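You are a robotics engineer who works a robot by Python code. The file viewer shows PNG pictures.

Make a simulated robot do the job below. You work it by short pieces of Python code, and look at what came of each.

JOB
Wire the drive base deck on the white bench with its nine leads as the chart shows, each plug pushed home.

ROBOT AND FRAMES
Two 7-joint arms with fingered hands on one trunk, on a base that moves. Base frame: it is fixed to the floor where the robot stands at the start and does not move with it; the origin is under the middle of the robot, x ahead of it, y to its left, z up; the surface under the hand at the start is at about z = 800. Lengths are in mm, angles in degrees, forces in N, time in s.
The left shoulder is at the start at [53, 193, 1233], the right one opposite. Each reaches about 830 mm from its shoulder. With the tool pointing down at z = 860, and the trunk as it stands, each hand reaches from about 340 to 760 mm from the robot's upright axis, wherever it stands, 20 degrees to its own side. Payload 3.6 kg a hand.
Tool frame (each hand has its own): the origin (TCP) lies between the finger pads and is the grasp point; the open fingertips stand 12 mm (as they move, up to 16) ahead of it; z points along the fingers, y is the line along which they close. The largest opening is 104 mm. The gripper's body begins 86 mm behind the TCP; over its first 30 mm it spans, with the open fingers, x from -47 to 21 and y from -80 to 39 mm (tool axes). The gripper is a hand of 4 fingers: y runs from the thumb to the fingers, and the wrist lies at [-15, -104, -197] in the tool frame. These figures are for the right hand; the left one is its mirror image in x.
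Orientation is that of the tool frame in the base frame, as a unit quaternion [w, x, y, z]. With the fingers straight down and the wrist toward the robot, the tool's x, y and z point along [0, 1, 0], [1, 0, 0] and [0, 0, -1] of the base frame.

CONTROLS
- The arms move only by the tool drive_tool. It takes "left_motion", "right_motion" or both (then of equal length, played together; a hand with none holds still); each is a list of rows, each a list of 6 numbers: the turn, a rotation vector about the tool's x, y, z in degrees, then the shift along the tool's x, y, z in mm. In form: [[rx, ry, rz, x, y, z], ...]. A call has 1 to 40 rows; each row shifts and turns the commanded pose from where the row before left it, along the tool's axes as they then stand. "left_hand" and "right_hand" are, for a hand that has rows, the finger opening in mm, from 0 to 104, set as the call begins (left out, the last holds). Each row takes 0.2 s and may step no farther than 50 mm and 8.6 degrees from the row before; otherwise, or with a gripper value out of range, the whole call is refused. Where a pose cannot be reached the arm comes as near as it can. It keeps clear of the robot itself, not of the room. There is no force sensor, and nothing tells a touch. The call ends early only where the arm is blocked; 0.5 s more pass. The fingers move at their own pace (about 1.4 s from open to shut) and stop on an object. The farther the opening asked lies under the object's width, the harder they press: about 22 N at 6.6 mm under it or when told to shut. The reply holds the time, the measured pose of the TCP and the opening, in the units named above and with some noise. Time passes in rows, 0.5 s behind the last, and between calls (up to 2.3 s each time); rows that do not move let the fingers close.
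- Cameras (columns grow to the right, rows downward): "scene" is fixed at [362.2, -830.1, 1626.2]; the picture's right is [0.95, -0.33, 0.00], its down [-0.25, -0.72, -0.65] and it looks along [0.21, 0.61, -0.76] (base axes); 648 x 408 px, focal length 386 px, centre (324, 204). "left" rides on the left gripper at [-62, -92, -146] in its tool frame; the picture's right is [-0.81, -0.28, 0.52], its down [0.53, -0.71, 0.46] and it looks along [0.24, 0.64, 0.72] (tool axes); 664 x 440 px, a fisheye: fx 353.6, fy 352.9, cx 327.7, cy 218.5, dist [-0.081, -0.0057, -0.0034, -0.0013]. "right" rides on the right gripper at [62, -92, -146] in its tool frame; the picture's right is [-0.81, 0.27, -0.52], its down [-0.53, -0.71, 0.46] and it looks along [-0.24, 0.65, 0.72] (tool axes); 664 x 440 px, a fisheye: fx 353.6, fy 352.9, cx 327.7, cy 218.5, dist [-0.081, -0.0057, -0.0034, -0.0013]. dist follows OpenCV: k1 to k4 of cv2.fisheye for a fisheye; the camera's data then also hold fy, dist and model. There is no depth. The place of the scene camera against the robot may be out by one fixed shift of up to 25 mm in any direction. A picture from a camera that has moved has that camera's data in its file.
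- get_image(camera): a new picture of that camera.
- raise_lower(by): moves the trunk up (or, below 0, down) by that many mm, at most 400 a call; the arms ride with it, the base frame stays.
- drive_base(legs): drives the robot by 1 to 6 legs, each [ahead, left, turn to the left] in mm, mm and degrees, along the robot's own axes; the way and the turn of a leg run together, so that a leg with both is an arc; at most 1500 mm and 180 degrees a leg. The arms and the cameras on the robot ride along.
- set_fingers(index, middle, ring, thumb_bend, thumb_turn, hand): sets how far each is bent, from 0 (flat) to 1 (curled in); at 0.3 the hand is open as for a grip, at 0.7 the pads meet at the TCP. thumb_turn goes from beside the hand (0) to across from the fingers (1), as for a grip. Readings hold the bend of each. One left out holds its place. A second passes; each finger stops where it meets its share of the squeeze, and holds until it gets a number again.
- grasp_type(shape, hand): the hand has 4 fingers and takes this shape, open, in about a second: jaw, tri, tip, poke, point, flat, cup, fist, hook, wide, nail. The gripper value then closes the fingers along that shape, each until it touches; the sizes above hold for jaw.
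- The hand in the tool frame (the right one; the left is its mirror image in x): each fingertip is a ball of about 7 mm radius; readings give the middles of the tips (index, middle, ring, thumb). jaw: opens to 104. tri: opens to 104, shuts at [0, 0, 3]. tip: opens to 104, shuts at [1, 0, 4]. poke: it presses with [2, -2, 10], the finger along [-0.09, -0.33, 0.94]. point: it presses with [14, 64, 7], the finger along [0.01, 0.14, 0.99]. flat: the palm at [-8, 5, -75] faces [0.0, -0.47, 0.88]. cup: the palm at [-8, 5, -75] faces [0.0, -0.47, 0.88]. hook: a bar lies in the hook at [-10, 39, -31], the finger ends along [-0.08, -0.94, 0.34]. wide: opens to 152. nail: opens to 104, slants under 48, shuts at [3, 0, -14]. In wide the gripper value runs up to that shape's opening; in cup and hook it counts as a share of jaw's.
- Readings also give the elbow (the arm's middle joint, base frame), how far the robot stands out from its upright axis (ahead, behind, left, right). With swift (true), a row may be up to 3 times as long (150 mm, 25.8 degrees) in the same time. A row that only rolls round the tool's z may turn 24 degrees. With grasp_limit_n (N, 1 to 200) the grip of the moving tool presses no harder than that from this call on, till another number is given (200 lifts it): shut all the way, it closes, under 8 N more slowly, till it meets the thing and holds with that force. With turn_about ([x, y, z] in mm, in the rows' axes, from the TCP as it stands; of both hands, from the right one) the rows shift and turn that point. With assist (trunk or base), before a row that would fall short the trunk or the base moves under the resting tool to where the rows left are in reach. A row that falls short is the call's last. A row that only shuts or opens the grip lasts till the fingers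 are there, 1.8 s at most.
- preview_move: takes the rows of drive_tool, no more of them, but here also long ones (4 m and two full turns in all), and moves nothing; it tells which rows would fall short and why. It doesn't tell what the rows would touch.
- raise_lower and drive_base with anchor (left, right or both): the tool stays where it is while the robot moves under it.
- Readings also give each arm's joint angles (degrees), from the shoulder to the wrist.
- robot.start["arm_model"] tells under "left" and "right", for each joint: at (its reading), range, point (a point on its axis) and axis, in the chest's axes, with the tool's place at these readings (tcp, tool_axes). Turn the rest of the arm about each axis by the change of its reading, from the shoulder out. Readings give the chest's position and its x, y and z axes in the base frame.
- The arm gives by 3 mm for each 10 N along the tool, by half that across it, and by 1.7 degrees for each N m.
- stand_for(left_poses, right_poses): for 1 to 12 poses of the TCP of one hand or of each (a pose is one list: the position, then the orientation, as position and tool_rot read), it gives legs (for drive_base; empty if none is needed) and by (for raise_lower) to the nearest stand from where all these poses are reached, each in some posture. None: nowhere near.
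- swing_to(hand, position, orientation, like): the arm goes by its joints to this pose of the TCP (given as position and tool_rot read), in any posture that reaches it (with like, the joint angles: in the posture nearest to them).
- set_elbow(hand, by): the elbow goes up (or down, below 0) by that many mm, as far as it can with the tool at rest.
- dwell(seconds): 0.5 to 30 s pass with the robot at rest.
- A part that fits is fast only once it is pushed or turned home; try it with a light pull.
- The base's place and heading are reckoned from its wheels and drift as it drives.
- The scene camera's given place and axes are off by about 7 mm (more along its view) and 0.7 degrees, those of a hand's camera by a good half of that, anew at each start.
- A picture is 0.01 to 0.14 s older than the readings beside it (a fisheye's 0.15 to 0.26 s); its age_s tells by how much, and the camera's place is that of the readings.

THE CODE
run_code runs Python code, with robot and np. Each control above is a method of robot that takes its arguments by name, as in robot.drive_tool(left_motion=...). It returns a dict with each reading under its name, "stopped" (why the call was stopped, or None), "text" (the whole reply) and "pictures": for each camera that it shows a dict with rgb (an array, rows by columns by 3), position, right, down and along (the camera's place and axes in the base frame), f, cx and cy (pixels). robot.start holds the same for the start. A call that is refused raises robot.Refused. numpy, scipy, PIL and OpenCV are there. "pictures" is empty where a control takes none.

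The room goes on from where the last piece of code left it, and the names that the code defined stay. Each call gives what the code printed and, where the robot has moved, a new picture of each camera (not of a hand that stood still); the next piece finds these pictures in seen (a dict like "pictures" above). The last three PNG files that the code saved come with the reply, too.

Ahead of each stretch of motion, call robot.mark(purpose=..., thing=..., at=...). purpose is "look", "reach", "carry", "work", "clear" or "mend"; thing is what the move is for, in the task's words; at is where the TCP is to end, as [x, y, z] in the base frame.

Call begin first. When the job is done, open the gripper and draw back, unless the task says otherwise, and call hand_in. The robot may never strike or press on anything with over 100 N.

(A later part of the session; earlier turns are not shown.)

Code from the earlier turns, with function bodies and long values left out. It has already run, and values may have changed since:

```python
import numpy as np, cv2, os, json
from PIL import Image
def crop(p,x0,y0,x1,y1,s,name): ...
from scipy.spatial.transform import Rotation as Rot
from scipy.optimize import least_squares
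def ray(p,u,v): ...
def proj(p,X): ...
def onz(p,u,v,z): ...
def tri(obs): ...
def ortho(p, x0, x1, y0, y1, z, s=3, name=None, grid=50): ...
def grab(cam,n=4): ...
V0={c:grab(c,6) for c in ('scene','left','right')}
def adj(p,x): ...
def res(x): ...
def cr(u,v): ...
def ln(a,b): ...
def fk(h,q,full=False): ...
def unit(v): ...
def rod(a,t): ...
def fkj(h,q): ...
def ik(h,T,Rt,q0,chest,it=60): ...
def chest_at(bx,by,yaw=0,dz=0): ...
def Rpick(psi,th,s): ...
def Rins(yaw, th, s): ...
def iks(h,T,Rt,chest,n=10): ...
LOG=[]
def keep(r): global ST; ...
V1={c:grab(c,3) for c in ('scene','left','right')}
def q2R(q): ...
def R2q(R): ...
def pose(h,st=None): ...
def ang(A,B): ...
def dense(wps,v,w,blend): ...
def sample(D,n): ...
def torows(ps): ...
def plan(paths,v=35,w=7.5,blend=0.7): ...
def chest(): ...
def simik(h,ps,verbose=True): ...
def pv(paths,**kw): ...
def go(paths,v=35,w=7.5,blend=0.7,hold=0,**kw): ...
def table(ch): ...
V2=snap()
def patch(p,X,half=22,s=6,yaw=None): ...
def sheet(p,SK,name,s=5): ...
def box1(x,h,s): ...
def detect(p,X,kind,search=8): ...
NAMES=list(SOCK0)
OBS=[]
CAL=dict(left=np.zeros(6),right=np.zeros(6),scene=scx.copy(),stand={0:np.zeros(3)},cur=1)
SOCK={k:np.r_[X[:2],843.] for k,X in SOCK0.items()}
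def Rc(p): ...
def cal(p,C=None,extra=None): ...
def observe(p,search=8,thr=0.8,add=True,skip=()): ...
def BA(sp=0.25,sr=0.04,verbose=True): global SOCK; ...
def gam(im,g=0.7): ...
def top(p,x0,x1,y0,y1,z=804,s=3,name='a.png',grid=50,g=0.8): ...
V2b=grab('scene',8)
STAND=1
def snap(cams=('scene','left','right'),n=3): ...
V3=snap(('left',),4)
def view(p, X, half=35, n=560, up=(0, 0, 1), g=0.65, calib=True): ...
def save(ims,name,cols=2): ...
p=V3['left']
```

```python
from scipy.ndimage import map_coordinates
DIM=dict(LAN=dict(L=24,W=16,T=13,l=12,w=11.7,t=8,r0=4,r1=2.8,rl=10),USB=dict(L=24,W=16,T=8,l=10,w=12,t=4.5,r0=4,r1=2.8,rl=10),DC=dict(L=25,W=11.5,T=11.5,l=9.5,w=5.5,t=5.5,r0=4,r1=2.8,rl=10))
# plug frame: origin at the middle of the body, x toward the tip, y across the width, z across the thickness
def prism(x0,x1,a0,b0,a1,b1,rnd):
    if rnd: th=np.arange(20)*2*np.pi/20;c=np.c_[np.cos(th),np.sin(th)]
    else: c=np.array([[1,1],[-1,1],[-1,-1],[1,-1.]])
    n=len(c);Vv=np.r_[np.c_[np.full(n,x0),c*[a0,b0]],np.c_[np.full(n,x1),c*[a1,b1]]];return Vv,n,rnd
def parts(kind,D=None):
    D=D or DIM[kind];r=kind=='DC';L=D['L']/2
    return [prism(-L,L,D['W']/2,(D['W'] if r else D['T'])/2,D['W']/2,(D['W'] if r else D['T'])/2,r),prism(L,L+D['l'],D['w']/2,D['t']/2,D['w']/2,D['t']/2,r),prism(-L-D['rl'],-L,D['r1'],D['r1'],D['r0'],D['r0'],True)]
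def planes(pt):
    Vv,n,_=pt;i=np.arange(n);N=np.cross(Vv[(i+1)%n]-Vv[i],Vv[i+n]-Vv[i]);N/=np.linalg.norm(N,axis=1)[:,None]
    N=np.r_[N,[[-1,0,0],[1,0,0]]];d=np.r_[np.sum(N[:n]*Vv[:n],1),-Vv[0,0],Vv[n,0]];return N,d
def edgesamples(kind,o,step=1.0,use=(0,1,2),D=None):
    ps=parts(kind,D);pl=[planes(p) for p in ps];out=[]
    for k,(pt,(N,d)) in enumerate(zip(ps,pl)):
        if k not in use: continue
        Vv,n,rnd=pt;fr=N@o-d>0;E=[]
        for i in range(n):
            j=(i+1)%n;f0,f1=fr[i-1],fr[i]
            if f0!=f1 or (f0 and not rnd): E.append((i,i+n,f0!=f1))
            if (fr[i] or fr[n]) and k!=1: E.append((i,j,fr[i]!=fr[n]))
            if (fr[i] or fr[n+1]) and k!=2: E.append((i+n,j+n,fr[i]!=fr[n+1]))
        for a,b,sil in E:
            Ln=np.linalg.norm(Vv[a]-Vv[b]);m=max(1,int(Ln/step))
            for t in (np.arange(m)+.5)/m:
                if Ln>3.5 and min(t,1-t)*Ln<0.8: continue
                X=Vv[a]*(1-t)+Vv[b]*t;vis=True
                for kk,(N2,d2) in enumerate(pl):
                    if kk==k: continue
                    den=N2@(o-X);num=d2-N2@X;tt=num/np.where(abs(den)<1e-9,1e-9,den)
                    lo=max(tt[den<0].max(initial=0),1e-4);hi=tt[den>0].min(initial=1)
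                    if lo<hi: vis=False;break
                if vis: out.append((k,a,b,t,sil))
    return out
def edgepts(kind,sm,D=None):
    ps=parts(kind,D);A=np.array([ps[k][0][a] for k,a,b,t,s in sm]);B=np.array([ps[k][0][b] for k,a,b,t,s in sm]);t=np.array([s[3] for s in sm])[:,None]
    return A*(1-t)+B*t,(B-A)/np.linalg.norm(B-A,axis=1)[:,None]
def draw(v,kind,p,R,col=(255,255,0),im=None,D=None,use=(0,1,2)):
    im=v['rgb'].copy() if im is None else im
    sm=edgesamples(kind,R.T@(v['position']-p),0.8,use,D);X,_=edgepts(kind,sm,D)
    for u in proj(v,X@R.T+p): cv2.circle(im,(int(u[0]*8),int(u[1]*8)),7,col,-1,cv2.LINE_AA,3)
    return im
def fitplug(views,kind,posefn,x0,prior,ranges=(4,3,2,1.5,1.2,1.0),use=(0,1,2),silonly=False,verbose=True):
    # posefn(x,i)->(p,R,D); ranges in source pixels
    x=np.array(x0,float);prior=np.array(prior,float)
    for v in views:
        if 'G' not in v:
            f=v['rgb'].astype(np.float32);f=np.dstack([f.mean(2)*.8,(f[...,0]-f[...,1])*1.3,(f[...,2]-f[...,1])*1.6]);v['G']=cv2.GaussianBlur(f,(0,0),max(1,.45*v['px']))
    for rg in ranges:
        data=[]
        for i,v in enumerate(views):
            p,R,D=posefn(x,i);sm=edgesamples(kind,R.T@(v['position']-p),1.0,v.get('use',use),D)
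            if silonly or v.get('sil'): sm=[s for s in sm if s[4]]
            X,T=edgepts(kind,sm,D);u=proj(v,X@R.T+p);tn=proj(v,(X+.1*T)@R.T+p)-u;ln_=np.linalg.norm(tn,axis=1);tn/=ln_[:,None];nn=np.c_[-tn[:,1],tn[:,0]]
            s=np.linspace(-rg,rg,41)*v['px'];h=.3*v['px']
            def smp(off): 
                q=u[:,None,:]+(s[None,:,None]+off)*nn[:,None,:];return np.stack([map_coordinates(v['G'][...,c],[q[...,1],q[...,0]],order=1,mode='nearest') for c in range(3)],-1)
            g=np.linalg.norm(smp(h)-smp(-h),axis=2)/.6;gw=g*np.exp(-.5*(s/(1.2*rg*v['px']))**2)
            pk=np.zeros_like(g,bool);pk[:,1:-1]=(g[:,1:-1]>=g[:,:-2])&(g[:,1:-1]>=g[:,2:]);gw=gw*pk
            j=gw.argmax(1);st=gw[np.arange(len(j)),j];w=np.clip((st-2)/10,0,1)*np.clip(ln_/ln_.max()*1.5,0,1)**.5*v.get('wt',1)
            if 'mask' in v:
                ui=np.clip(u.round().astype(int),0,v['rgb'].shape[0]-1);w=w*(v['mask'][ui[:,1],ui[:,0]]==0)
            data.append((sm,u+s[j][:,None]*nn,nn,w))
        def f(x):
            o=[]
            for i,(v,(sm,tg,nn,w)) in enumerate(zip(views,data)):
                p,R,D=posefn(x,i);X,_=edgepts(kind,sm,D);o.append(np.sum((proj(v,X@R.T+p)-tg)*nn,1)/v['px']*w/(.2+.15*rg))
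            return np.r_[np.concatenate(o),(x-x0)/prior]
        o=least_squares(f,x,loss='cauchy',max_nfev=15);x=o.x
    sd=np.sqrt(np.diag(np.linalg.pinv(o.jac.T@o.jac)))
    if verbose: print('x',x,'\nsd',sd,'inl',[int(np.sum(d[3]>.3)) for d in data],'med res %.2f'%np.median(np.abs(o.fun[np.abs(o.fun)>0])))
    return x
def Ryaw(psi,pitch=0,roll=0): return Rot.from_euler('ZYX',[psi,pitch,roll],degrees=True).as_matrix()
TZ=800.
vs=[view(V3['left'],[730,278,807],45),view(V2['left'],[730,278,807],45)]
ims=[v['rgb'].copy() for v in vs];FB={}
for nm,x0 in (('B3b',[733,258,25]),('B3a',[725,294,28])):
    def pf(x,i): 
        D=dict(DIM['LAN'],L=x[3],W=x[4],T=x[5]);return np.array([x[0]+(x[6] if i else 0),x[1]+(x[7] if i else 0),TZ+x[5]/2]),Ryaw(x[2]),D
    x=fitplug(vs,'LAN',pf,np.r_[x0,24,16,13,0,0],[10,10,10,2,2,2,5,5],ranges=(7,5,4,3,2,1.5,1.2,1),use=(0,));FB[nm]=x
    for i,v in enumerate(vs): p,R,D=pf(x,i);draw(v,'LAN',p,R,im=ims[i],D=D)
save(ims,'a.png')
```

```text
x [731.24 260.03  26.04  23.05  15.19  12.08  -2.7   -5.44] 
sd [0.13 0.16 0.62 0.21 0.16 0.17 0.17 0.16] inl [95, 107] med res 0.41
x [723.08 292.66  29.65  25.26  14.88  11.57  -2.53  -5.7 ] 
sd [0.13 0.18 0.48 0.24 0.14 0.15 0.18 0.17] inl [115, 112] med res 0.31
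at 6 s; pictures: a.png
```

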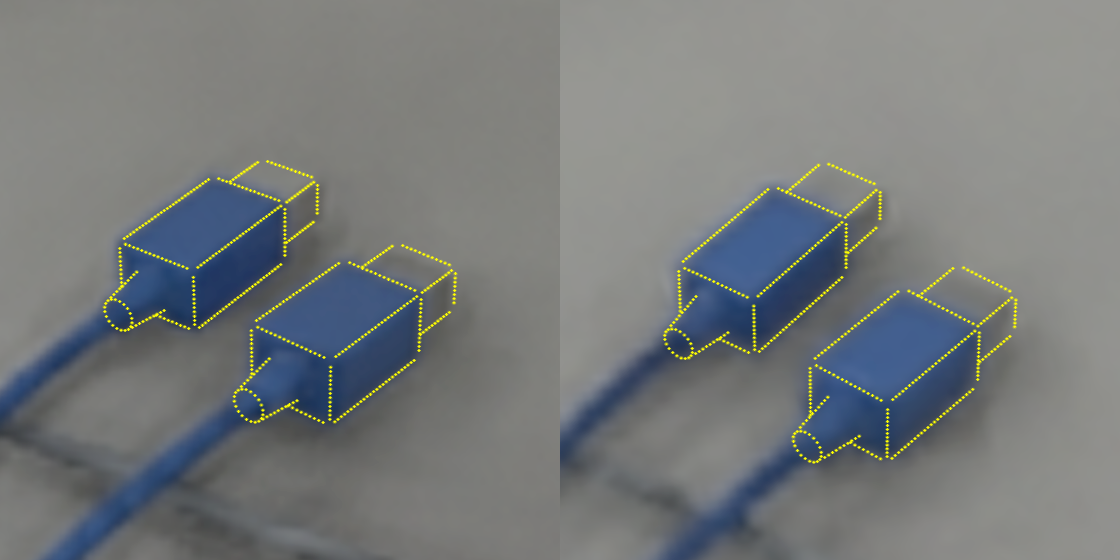

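```python
DIM['LAN'].update(L=24.5,W=15,T=12)
ims=[]
for nm,kind,x0 in (('R4a','DC',[503,248,168]),('R4b','DC',[494,217,167]),('G1b','USB',[605,320,115]),('G1a','USB',[637,342,115]),('G2a','USB',[850,199,0]),('R3a','DC',[513,353,135])):
    v=view(V3['left'],[x0[0],x0[1],805],28,400);D0=DIM[kind]
    def pf(x,i): 
        D=dict(D0,L=x[3],W=x[4],T=x[5]);return np.array([x[0],x[1],TZ+(x[5] if kind!='DC' else x[4])/2]),Ryaw(x[2]),D
    x=fitplug([v],kind,pf,np.r_[x0,D0['L'],D0['W'],D0['T']],[10,10,10,2,2,2],ranges=(6,5,4,3,2,1.5,1.2,1),use=(0,2));FB[nm]=x
    p,R,D=pf(x,0);ims.append(draw(v,kind,p,R,D=D))
save(ims,'a.png',3)
def tips(p): 
    h=p['cam'];P_,R=pose(h,p['st']);return [P_+R@np.array(f) for f in p['st'][h+'_fingertips']]
def ball(v,X,r,im,col=(0,255,0)):
    u=proj(v,X);cv2.circle(im,(int(u[0]*8),int(u[1]*8)),int(8*r*v['f']/np.linalg.norm(X-v['position'])),col,1,cv2.LINE_AA,3);return im
ims=[]
for p in (V3['left'],V2['left'],V2['right']):
    for j in (0,3):
        X=tips(p)[j];v=view(p,X,25,400,g=.5);ims.append(ball(v,X,7,v['rgb'].copy()))
save(ims,'b.png',2)
```

```text
x [503.05 247.49 167.32  25.07  11.41  11.5 ] 
sd [0.12 0.09 0.38 0.23 0.09 2.  ] inl [108] med res 0.27
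x [494.01 216.52 164.86  24.51  11.34  11.5 ] 
sd [0.11 0.08 0.33 0.21 0.09 2.  ] inl [107] med res 0.30
x [602.18 335.1  116.46  30.85  16.48   0.39] 
sd [0.16 0.46 0.47 0.5  0.35 0.36] inl [126] med res 0.41
x [636.66 357.68 113.66  32.88  16.92   0.35] 
sd [0.2  0.48 0.65 0.72 0.41 0.35] inl [118] med res 0.42
x [858.39 203.99   1.3   33.18  12.85   0.04] 
sd [0.26 0.2  0.45 0.41 0.31 0.19] inl [95] med res 0.26
x [513.06 347.9  138.46  25.86  11.29  11.5 ] 
sd [0.15 0.2  0.38 0.39 0.12 2.  ] inl [109] med res 0.32
at 6 s; pictures: a.png, b.png
```

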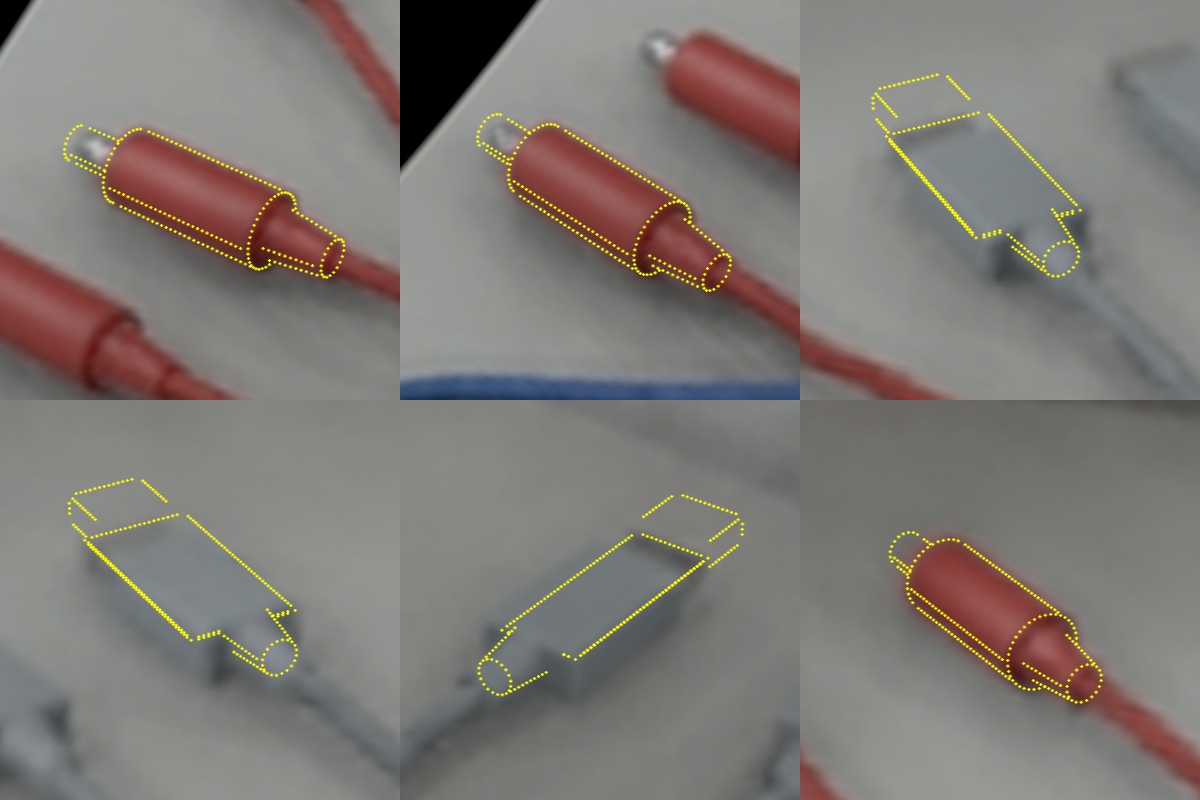

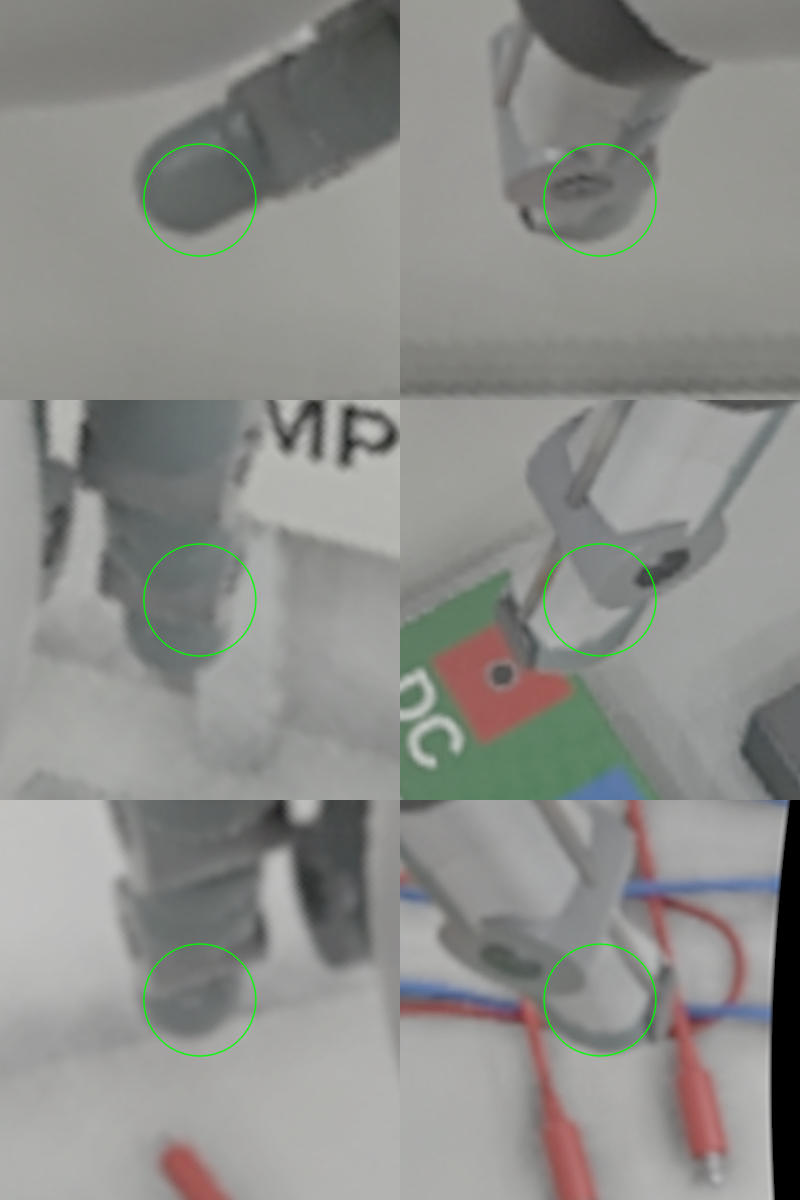

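```python
DIM['DC'].update(L=24.7,W=11.4,T=11.4)
LM={'B3b':['LAN',731,260,26],'B3a':['LAN',723,293,29.6],'R4a':['DC',503,247.5,167],'R4b':['DC',494,216.5,165],'R3a':['DC',513,348,138],'R3b':['DC',480,320,142],
 'R1a':['DC',778,-450,17],'R1b':['DC',793,-493,3],'R2a':['DC',545,-470,127],'R2b':['DC',515,-501,122],'B1a':['LAN',488,-543,198],'B1b':['LAN',505,-588,208],'B2a':['LAN',710,-571,13],'B2b':['LAN',717,-613,14]}
def fitflat(p,kind,x0,ranges=(6,5,4,3,2,1.5,1.2,1),pr=(8,8,6),n=300,verbose=False,z=None):
    z=(TZ+DIM[kind]['T']/2) if z is None else z
    v=view(p,[x0[0],x0[1],z],30,n)
    pf=lambda x,i:(np.array([x[0],x[1],z]),Ryaw(x[2]),None)
    if p['cam']=='scene': ranges=(2.5,2,1.5,1.2,1,1); v['sil']=True
    x=fitplug([v],kind,pf,x0,pr,ranges=ranges,use=(0,2),verbose=verbose)
    P_,R,_=pf(x,0);return x,draw(v,kind,P_,R),P_
def addlm(p,names):
    ims=[]
    for k in names:
        x,im,P_=fitflat(p,LM[k][0],np.array(LM[k][1:],float));p.setdefault('lm',{})[k]=proj(cal(p),P_);print(p['cam'],k,x);cv2.putText(im,k,(5,20),0,.6,(0,255,0),1);ims.append(im)
    if not any(p is o for o in OBS): p.setdefault('obs',{});OBS.append(p)
    return ims
ims=addlm(V3['left'],['B3b','B3a','R4a','R4b','R3a','R3b'])+addlm(V2['left'],['B3b','B3a'])+addlm(V0['left'],['R4a','R3a','R3b'])+addlm(V2['right'],['R1a','R1b','R2a','R2b'])+addlm(V0['right'],['B1b'])
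ims+=addlm(V1['scene'],['R1a','R1b','R2a','R2b','B1a','B1b','B2a','B2b','B3b','B3a','R4a','R4b','R3a','R3b'])
save(ims,'a.png',6)
```

```text
left B3b [731.29 260.15  26.96]
left B3a [722.99 292.38  29.14]
left R4a [503.12 247.47 167.57]
left R4b [494.01 216.52 164.76]
left R3a [513.22 347.65 138.83]
left R3b [480.48 321.36 135.39]
left B3b [728.22 254.54  25.24]
left B3a [720.46 286.71  28.54]
left R4a [507.1  244.06 165.68]
left R3a [510.64 347.54 129.61]
left R3b [484.42 316.83 134.86]
right R1a [ 773.73 -449.45   18.29]
right R1b [ 790.32 -493.28    5.86]
right R2a [ 544.31 -469.67  130.77]
right R2b [ 515.01 -501.51  125.74]
right B1b [ 507.07 -596.92  204.85]
scene R1a [ 774.16 -445.39   19.23]
scene R1b [ 788.41 -489.7     6.43]
scene R2a [ 545.19 -465.4   130.74]
scene R2b [ 519.3  -500.95  127.94]
scene B1a [ 487.98 -544.54  200.62]
scene B1b [ 505.81 -588.32  209.07]
scene B2a [ 707.53 -573.3    14.36]
scene B2b [ 715.11 -614.26   19.33]
scene B3b [727.35 258.22  23.9 ]
scene B3a [719.62 289.47  30.92]
scene R4a [504.66 249.01 162.99]
scene R4b [495.35 218.8  164.32]
scene R3a [515.12 345.33 135.83]
scene R3b [482.34 321.31 132.76]
at 6 s; pictures: a.png
```

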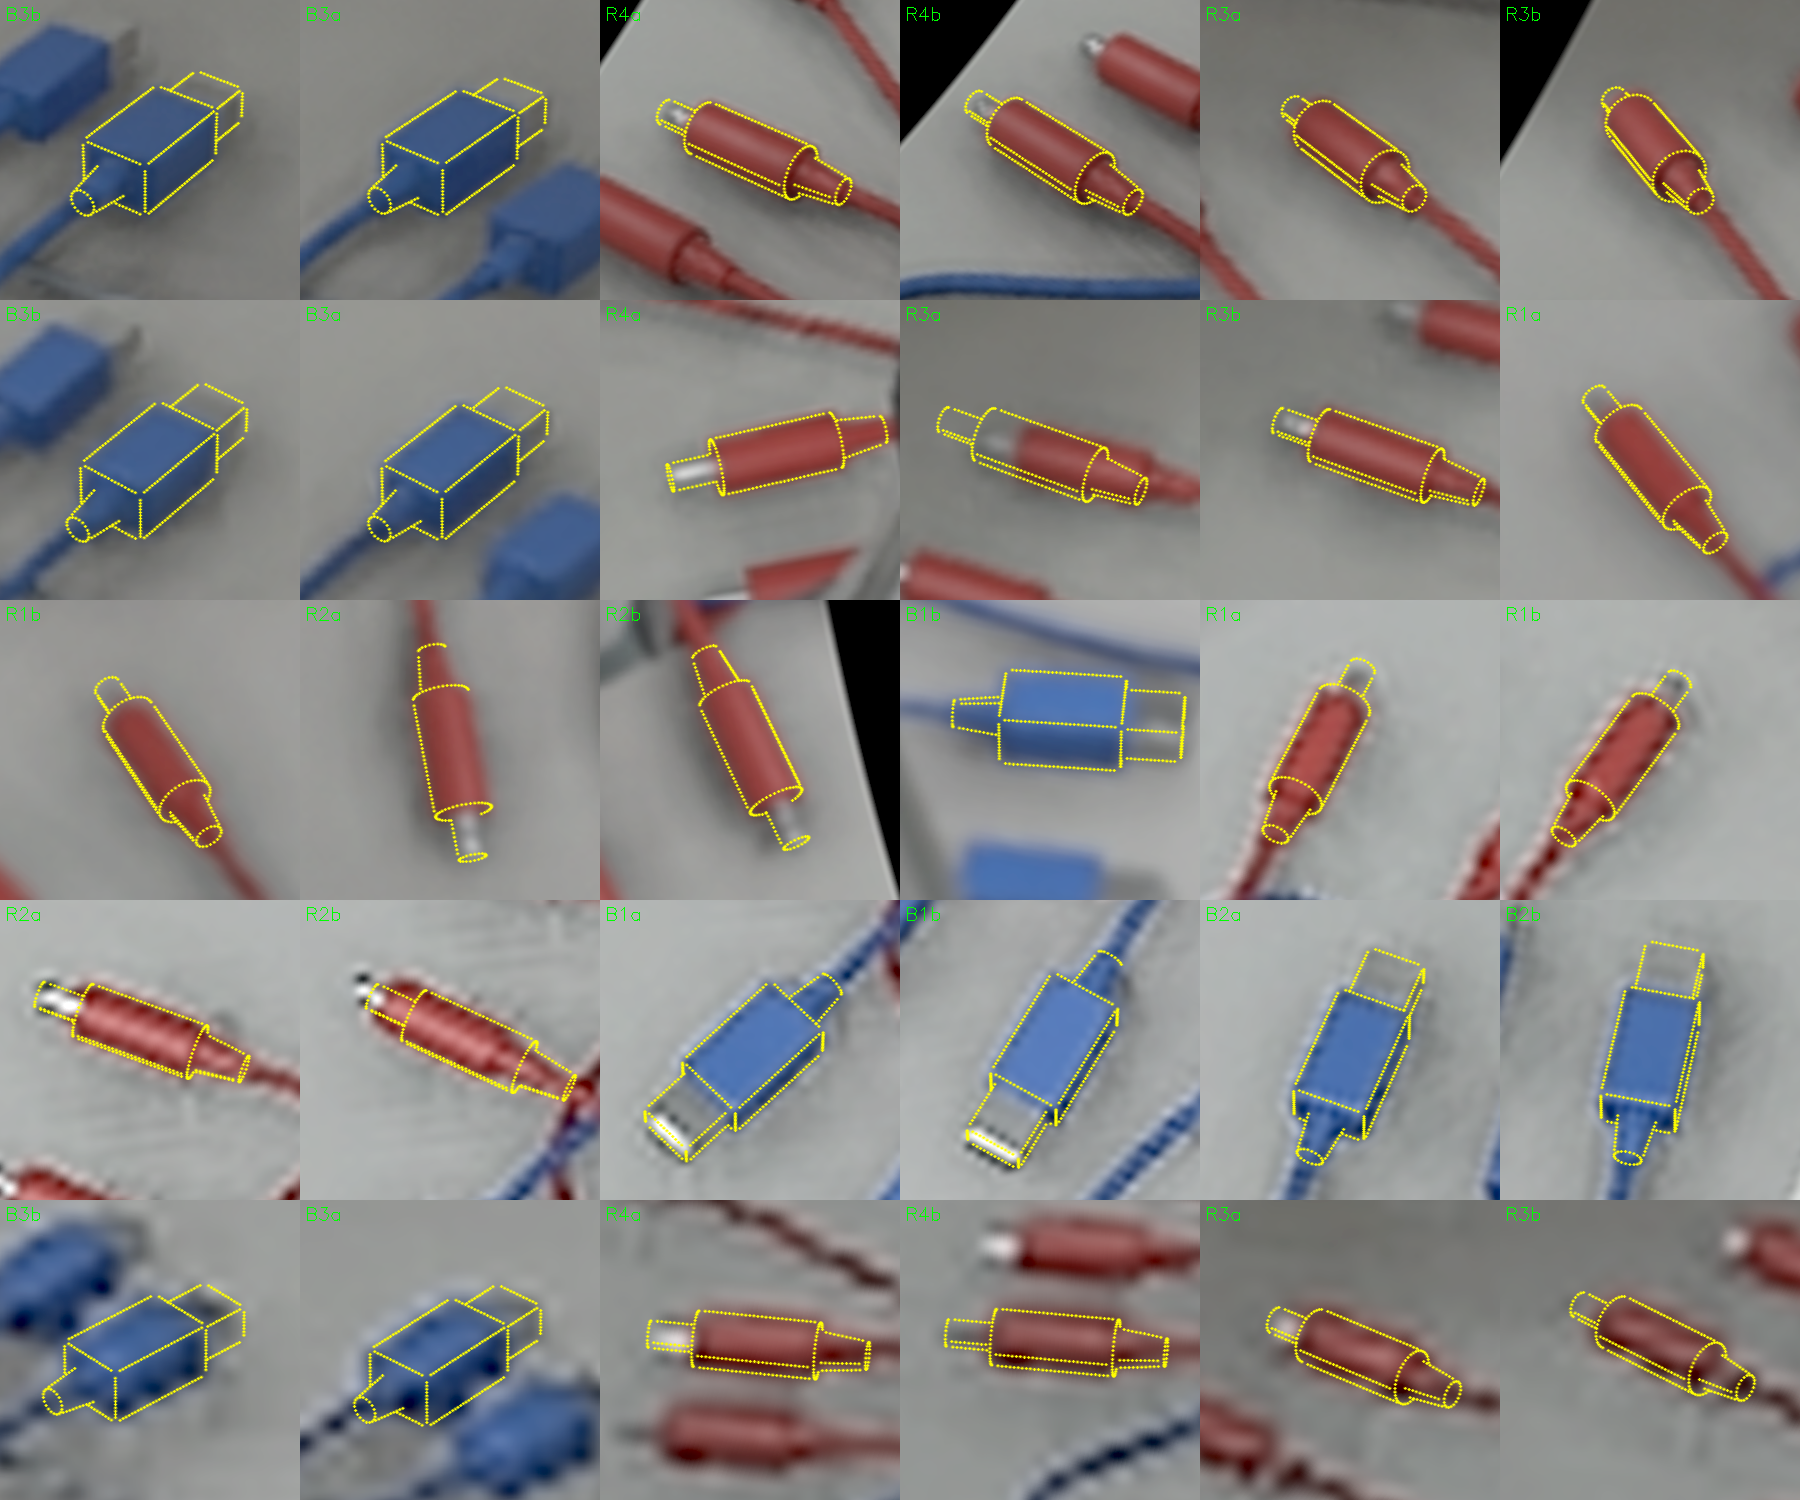

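```python
del V0['left']['lm']['R3a'];del V1['scene']['lm']['R2b']
def BA(sp=0.4,sr=0.07,last=8,iters=6):
    global SOCK,TZ
    st=[s for s in CAL['stand'] if s!=CAL['cur']];LN=list(LM)
    I=dict(left=0,right=6,scene=12);n=18
    for s in st: I['s',s]=n;n+=3
    for k in NAMES+LN: I[k]=n;n+=2
    I['z']=n;I['tz']=n+1;n+=2;ng=n
    for j,p in enumerate(OBS):
        if p['cam']!='scene': I['v',j]=n;n+=6
    x=np.zeros(n);pw=np.zeros(n);pm=np.zeros(n)
    for c in('left','right','scene'): x[I[c]:I[c]+6]=CAL[c];pw[I[c]:I[c]+6]=1/np.array([.4]*3+[3.]*3 if c!='scene' else [1.]*3+[20.]*3)
    for s in st: x[I['s',s]:I['s',s]+3]=CAL['stand'][s];pw[I['s',s]:I['s',s]+3]=1/np.array([8,8,.6])
    for k in NAMES: x[I[k]:I[k]+2]=SOCK[k][:2]
    for k in LN: x[I[k]:I[k]+2]=LM[k][1:3];pm[I[k]:I[k]+2]=LM[k][1:3];pw[I[k]:I[k]+2]=1/100
    x[I['z']]=SOCK['A'][2];x[I['tz']]=TZ;pm[I['tz']]=TZP[0];pw[I['tz']]=1/TZP[1]
    for j,p in enumerate(OBS):
        if ('v',j) in I: i=I['v',j];x[i:i+6]=p.get('ex',0);pw[i:i+6]=1/np.array([sr]*3+[sp]*3)/p.get('loose',1)
    def C_(x): return dict(left=x[0:6],right=x[6:12],scene=x[12:18],cur=CAL['cur'],stand={s:x[I['s',s]:I['s',s]+3] for s in st})
    for it in range(iters):
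        H=np.diag(pw**2);g=pw**2*(x-pm);rep=[]
        for j,p in enumerate(OBS):
            ks=list(p['obs']);ls=list(p.get('lm',{}));allk=ks+ls
            X=np.array([[x[I[k]],x[I[k]+1],x[I['z']]] for k in ks]+[[x[I[k]],x[I[k]+1],x[I['tz']]+DIM[LM[k][0]]['T']/2] for k in ls])
            U=np.array([p['obs'][k] for k in ks]+[p['lm'][k] for k in ls]);sg=np.repeat([.15]*len(ks)+[.45]*len(ls),2)
            cam=lambda x:cal(p,C_(x),x[I['v',j]:I['v',j]+6] if ('v',j) in I else None)
            q=cam(x);u0=proj(q,X);e=(u0-U).ravel();J=np.zeros((len(e),n))
            idx=list(range(I[p['cam']],I[p['cam']]+6))
            if p['cam']!='scene':
                idx+=list(range(I['v',j],I['v',j]+6))
                if p['stand']!=CAL['cur']: idx+=list(range(I['s',p['stand']],I['s',p['stand']]+3))
            for i in idx: y=x.copy();y[i]+=1e-3;J[:,i]=(proj(cam(y),X)-u0).ravel()/1e-3
            for a in range(3):
                d=(proj(q,X+1e-3*np.eye(3)[a])-u0)/1e-3
                for m,k in enumerate(allk): J[2*m:2*m+2,I[k]+a if a<2 else I['z' if m<len(ks) else 'tz']]=d[m]
            w=1/sg**2/np.sqrt(1+(e/sg/2)**2);H+=J.T@(J*w[:,None]);g+=J.T@(w*e);rep.append((j,p['cam'],len(ks),len(ls),np.sqrt(np.mean(e[:2*len(ks)]**2)) if ks else 0,np.sqrt(np.mean(e[2*len(ks):]**2)) if ls else 0))
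        x-=np.linalg.solve(H+1e-9*np.eye(n),g)
    CAL.update(C_(x.copy()));SOCK={k:np.array([x[I[k]],x[I[k]+1],x[I['z']]]) for k in NAMES};TZ=x[I['tz']]
    for k in LN: LM[k][1:3]=x[I[k]:I[k]+2].tolist()
    for j,p in enumerate(OBS):
        if ('v',j) in I: p['ex']=x[I['v',j]:I['v',j]+6].copy()
    sd=np.sqrt(np.diag(np.linalg.inv(H+1e-9*np.eye(n))))
    for c in('left','right','scene'): print(c,CAL[c],'sd',sd[I[c]:I[c]+6])
    print(CAL['stand'],'z %.2f +-%.2f  TZ %.2f +-%.2f'%(x[I['z']],sd[I['z']],TZ,sd[I['tz']]),'E',SOCK['E'],sd[I['E']:I['E']+2])
    for r_ in rep[-last:]: print('%d %s n=%d+%d rms %.2f %.2f'%r_,OBS[r_[0]].get('ex'))
TZP=(800,5)
BA();print(LM['B3b'],LM['B3a'])
```

```text
left [-0.04  0.19 -0.04 -4.97  3.52 -5.93] sd [0.1  0.1  0.1  1.63 1.88 1.1 ]
right [ 0.2  -0.24  0.11  3.74  0.67  3.39] sd [0.1  0.1  0.11 2.3  2.19 1.42]
scene [ -0.25  -0.44   0.22  -5.95   2.84 -22.21] sd [0.09 0.11 0.12 2.98 5.17 3.95]
{0: array([ 0.26, -0.04, -0.12])} z 842.46 +-1.97  TZ 804.72 +-2.03 E [700.13 -99.97 842.46] [2.4 1.4]
0 left n=18+2 rms 0.05 0.15 [ 0.04  0.11 -0.03 -0.24  0.36 -0.35]
1 right n=17+1 rms 0.06 0.36 [ 0.    0.03 -0.03  0.24 -0.36 -0.14]
2 scene n=18+13 rms 0.04 0.16 None
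3 left n=14+2 rms 0.05 0.33 [-0.04 -0.08  0.08  0.04 -0.2   0.33]
4 right n=13+4 rms 0.07 0.11 [ 0.01 -0.03  0.03 -0.19  0.29  0.12]
5 left n=0+6 rms 0.00 0.16 [-0.01  0.02 -0.05  0.15 -0.08  0.01]
['LAN', 730.1877273022133, 251.98581626291664, 26] ['LAN', 722.4110702620004, 283.609584532553, 29.6]
at 6 s; pictures: none, as the robot has not moved
```

```python
print(ST['stands out'])
def avec(psi): return np.array([np.cos(np.radians(psi)),np.sin(np.radians(psi)),0])
tg=np.array([730.2,252,TZ+8])
robot.mark(purpose='reach',thing='blue LAN lead, first plug',at=tg.tolist())
wp={'left':[(tg+[0,0,50]-15*avec(26),Rpick(26,52,-1))]}
pv(wp)
r=go(wp,left_hand=26)
print(ST['left_fingertips'],ST['stands out'],ST['chest position'])
V4=snap(('left',),4);p=V4['left']
ims=[]
for k in ('B3b','B3a'):
    x,im,P_=fitflat(p,'LAN',np.array(LM[k][1:],float),n=500,ranges=(9,7,5,4,3,2,1.5,1.2,1));print(x);ims.append(im)
save(ims,'a.png');crop(gam(p['rgb']),0,0,664,440,2,'b.png')
```

```text
[526.0, 260.0, 458.0, 574.0]
rows 14
left max err 0.2 q end [ 100.   72. -122.   98.  -57.  -17.   78.] elbow [ 346.  360. 1194.] wrist [540. 275. 996.]
every row is in reach
left fingertips at the last pose, as now bent (base frame): [[730.0, 224.0, 859.0], [686.0, 235.0, 898.0], [688.0, 239.0, 915.0], [707.0, 269.0, 859.0]]
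STOPPED stopped in row 4 (left hand): the arm was blocked; the commanded pose is now the measured one
left at [648.5 199.4 935. ] err [-68.22 -46.02  72.28] 77.53 deg w 19.8 q [ 101.   47. -107.  112.   27. -109.   66.] elbow [462.1, 277.9, 1179.0]
[[-2.6, 6.1, -0.2], [9.1, -4.3, -51.1], [24.9, -6.5, -59.0], [-0.7, -6.2, -1.1]] [526.0, 260.0, 470.0, 574.0] [213.8, -122.5, 1241.2]
[732.95 250.51  26.53]
[724.25 281.43  27.85]
at 8 s; pictures: scene, left, a.png, b.png
```

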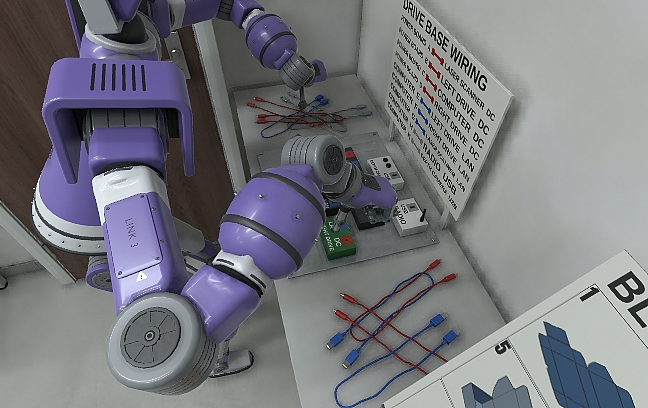

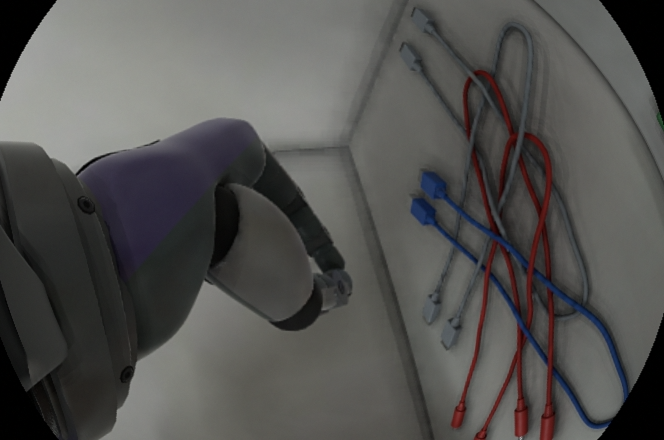

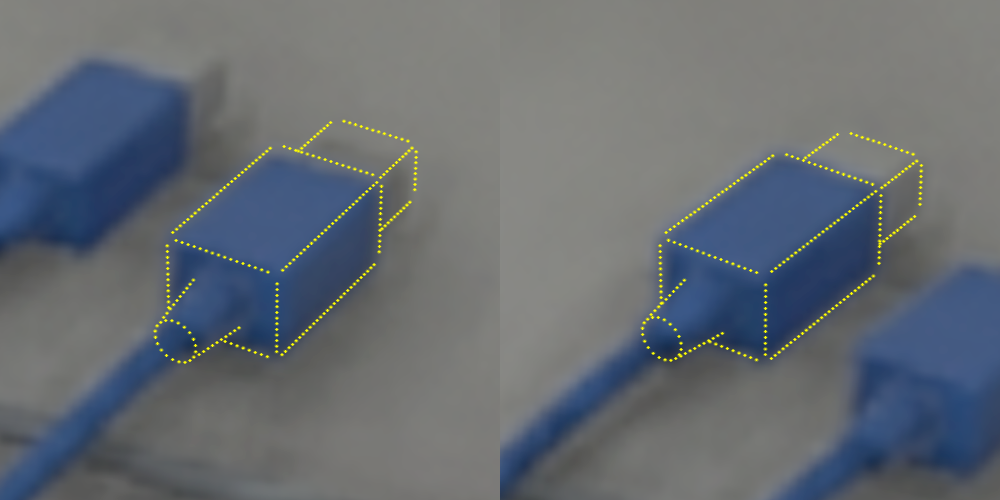

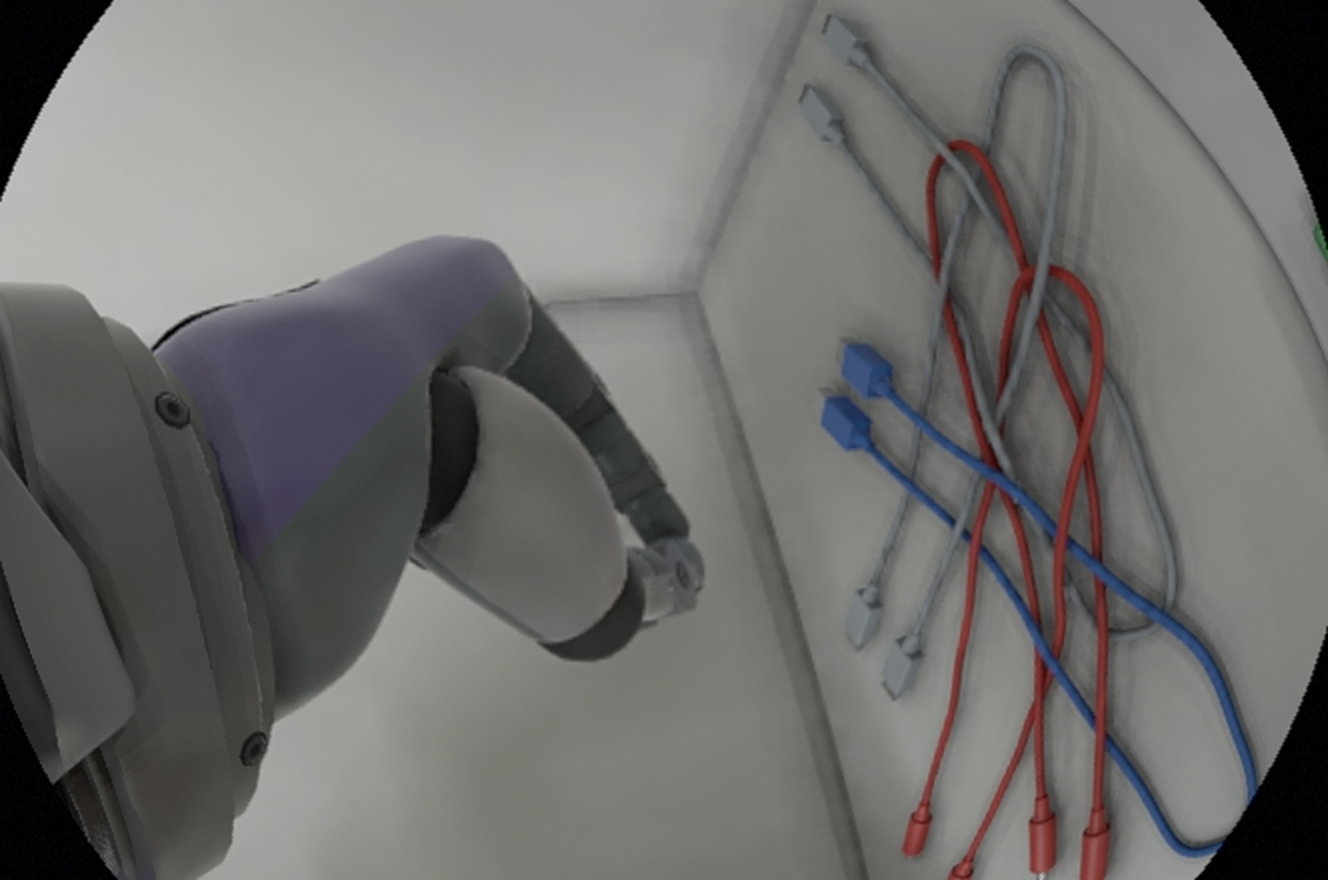

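```python
print(r['text'])
V4.update(snap(('scene','right'),3))
sc=cal(V4['scene'])
q=np.array(ST['left_joint angles']);cp,C=chest();t,R_,pts,ax=fkj('left',q);pts=pts@C.T+cp
print(pts,proj(sc,pts))
crop(gam(V4['scene']['rgb']),140,0,370,150,5.5,'a.png')
crop(gam(V1['scene']['rgb']),100,0,330,150,5.5,'b.png')
for uv in [(178,47),(172,30),(198,5),(218,80),(232,90)]:
    d=ray(sc,*uv);o=sc['position'];print(uv,[ (o+d*(y-o[1])/d[1]).round() for y in (350,400,450)])
```

```text
t: 7.4
left_position: [648.5, 199.4, 935.0]
left_tool_rot: [-0.334, 0.561, 0.711, 0.262]
left_gripper_width: 19.8
left_shape: tip
left_bend: [0.72, 0.96, 0.98, 0.65, 1.0]
left_fingertips: [[-2.6, 6.1, -0.2], [9.1, -4.3, -51.1], [24.9, -6.5, -59.0], [-0.7, -6.2, -1.1]]
left_joint angles: [100.7, 46.7, -107.2, 112.0, 27.3, -109.2, 65.6]
left_elbow: [462.1, 277.9, 1179.0]
right_position: [576.8, -433.1, 1034.6]
right_tool_rot: [0.0, 0.708, 0.706, 0.0]
right_gripper_width: 104.1
right_shape: tip
right_bend: [0.3, 0.93, 0.95, 0.3, 0.97]
right_fingertips: [[0.2, 58.3, 1.8], [-9.6, -3.9, -46.4], [-24.7, -6.3, -54.6], [-0.4, -59.8, 2.6]]
right_joint angles: [9.5, 80.5, 16.6, 137.2, 60.5, -73.2, 46.2]
right_elbow: [247.5, -626.2, 1186.3]
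left joints allow a turn about the tool's z of: [180.0, -60.0]
trunk travel left (down, up): [-461.0, 75.0]
robot x, y, heading: [176.6, -121.7, 0.1]
stands out: [526.0, 260.0, 470.0, 574.0]
chest position: [213.8, -122.5, 1241.2]
chest axes: [[0.9287, -0.0015, -0.3708], [0.0018, 1.0, 0.0004], [0.3708, -0.0011, 0.9287]]
stopped in row 4 (left hand): the arm was blocked; the commanded pose is now the measured one
[[ 232.6     2.07 1233.83]
 [ 232.72   70.07 1233.86]
 [ 295.8   138.06 1221.57]
 [ 461.29  277.65 1180.51]
 [ 516.38  209.03 1140.66]
 [ 580.31   36.6  1073.28]
 [ 604.7    77.16 1045.16]] [[127.74  37.11]
 [127.42  22.13]
 [158.76  10.61]
 [225.48  -3.65]
 [253.45  19.9 ]
 [296.01  72.51]
 [301.06  72.73]]
(178, 47) [array([ 305.,  350., 1030.]), array([ 302.,  400., 1005.]), array([300., 450., 981.])]
(172, 30) [array([ 302.,  350., 1081.]), array([ 300.,  400., 1059.]), array([ 297.,  450., 1037.])]
(198, 5) [array([ 389.,  350., 1139.]), array([ 390.,  400., 1119.]), array([ 392.,  450., 1100.])]
(218, 80) [array([397., 350., 902.]), array([399., 400., 872.]), array([401., 450., 843.])]
(232, 90) [array([435., 350., 857.]), array([439., 400., 825.]), array([442., 450., 794.])]
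at 8 s; pictures: a.png, b.png
```

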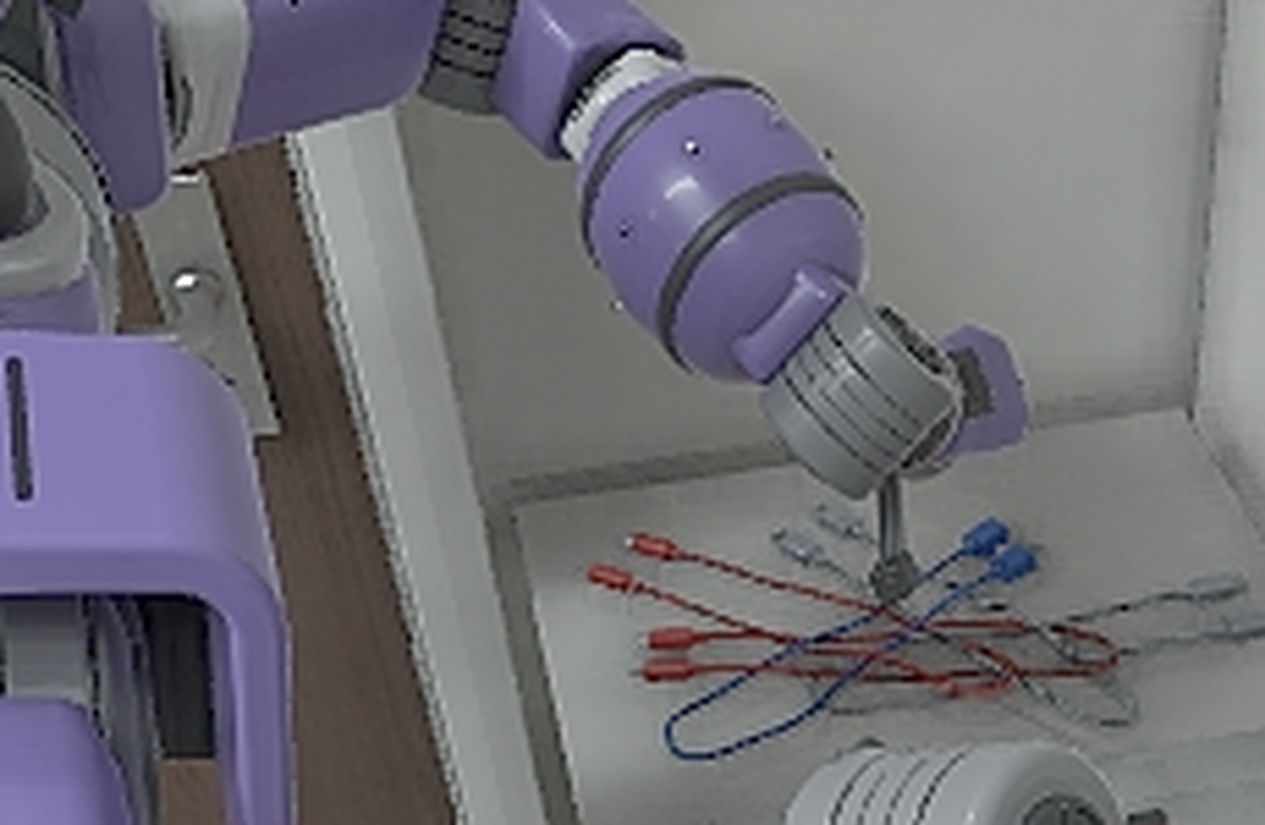

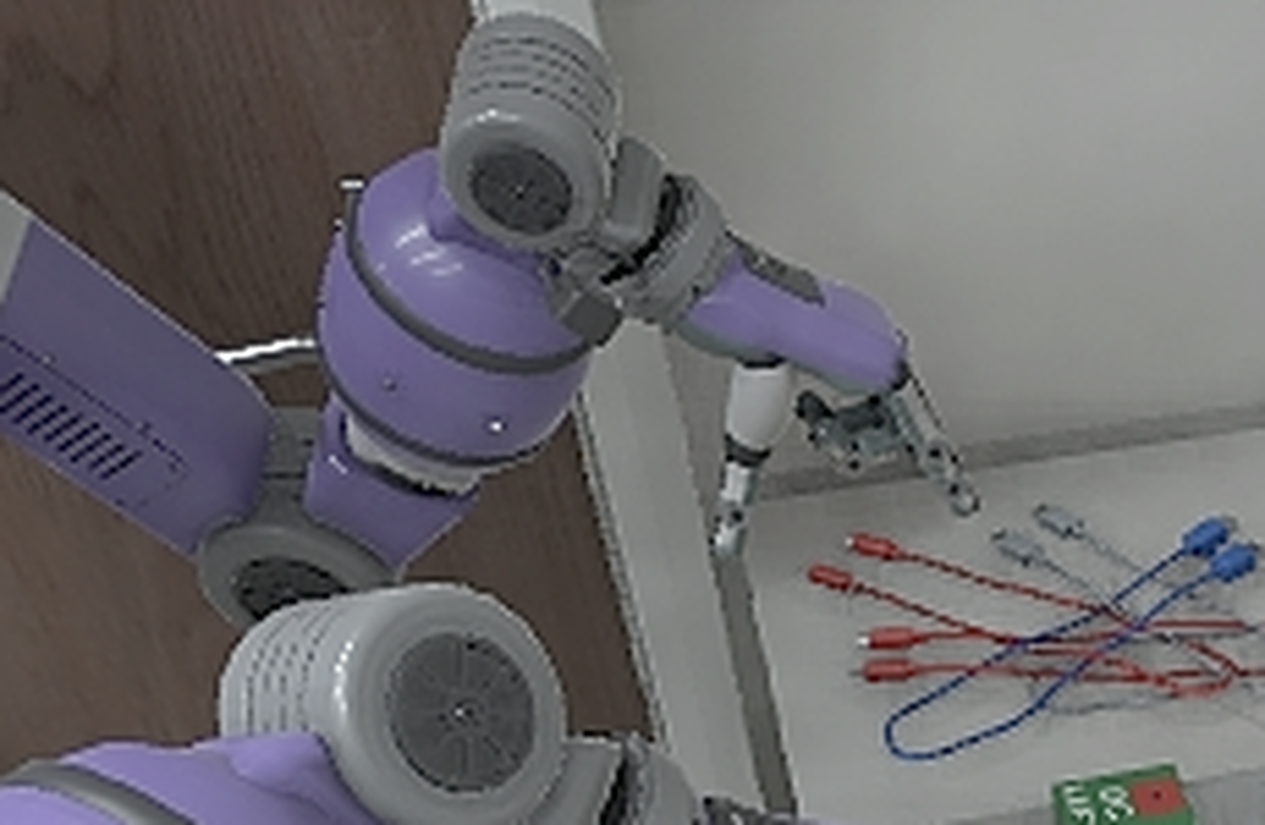

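```python
r=keep(robot.dwell(seconds=0.5));print(r['text'])
print([ (s['t'],s['left_gripper_width']) for s in LOG])
m,ps=plan({'left':[(tg+[0,0,50]-15*avec(26),Rpick(26,52,-1))]});print(np.array(m['left_motion']))
```

```text
t: 8.3
left_position: [648.3, 199.4, 934.9]
left_tool_rot: [-0.334, 0.561, 0.711, 0.261]
left_gripper_width: 26.8
left_shape: tip
left_bend: [0.6, 0.93, 0.95, 0.6, 1.0]
left_fingertips: [[-0.3, 20.4, 4.0], [7.8, -4.5, -46.6], [25.2, -6.8, -54.9], [0.6, -21.2, 2.8]]
left_joint angles: [100.6, 46.7, -107.1, 112.0, 27.4, -109.2, 65.7]
left_elbow: [462.1, 277.9, 1179.0]
right_position: [576.8, -433.0, 1034.7]
right_tool_rot: [0.0, 0.708, 0.706, 0.0]
right_gripper_width: 104.1
right_shape: tip
right_bend: [0.3, 0.93, 0.95, 0.3, 0.97]
right_fingertips: [[0.2, 58.3, 1.8], [-9.6, -3.9, -46.4], [-24.7, -6.3, -54.6], [-0.4, -59.8, 2.6]]
right_joint angles: [9.5, 80.5, 16.7, 137.2, 60.5, -73.2, 46.2]
right_elbow: [247.5, -626.2, 1186.3]
trunk travel left (down, up): [-461.0, 75.0]
robot x, y, heading: [176.6, -121.7, 0.1]
stands out: [526.0, 260.0, 470.0, 574.0]
chest position: [213.8, -122.4, 1241.2]
chest axes: [[0.9287, -0.0015, -0.3708], [0.0018, 1.0, 0.0004], [0.3708, -0.001, 0.9287]]
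[(0.9, 103.8), (1.8, 103.0), (3.9, 104.0), (6.2, 36.7), (7.4, 19.8), (8.3, 26.8)]
[[-0.73  0.02  0.58 -0.44  0.94  0.82]
 [-4.53  0.13  3.64 -2.7   5.77  5.17]
 [-5.55  0.15  4.46 -2.88  6.75  6.88]
 [-5.55  0.15  4.46 -2.4   6.25  7.5 ]
 [-5.55  0.15  4.46 -1.95  5.67  8.08]
 [-5.55  0.15  4.46 -1.56  5.    8.59]
 [-5.55  0.15  4.46 -1.22  4.25  9.03]
 [-5.55  0.15  4.46 -0.95  3.44  9.4 ]
 [-5.55  0.15  4.46 -0.74  2.58  9.69]
 [-5.55  0.15  4.46 -0.6   1.69  9.9 ]
 [-5.55  0.15  4.46 -0.53  0.77 10.02]
 [-4.53  0.13  3.64 -0.44 -0.14  8.2 ]
 [-0.73  0.02  0.58 -0.08 -0.12  1.31]]
at 8 s; pictures: scene, left
```

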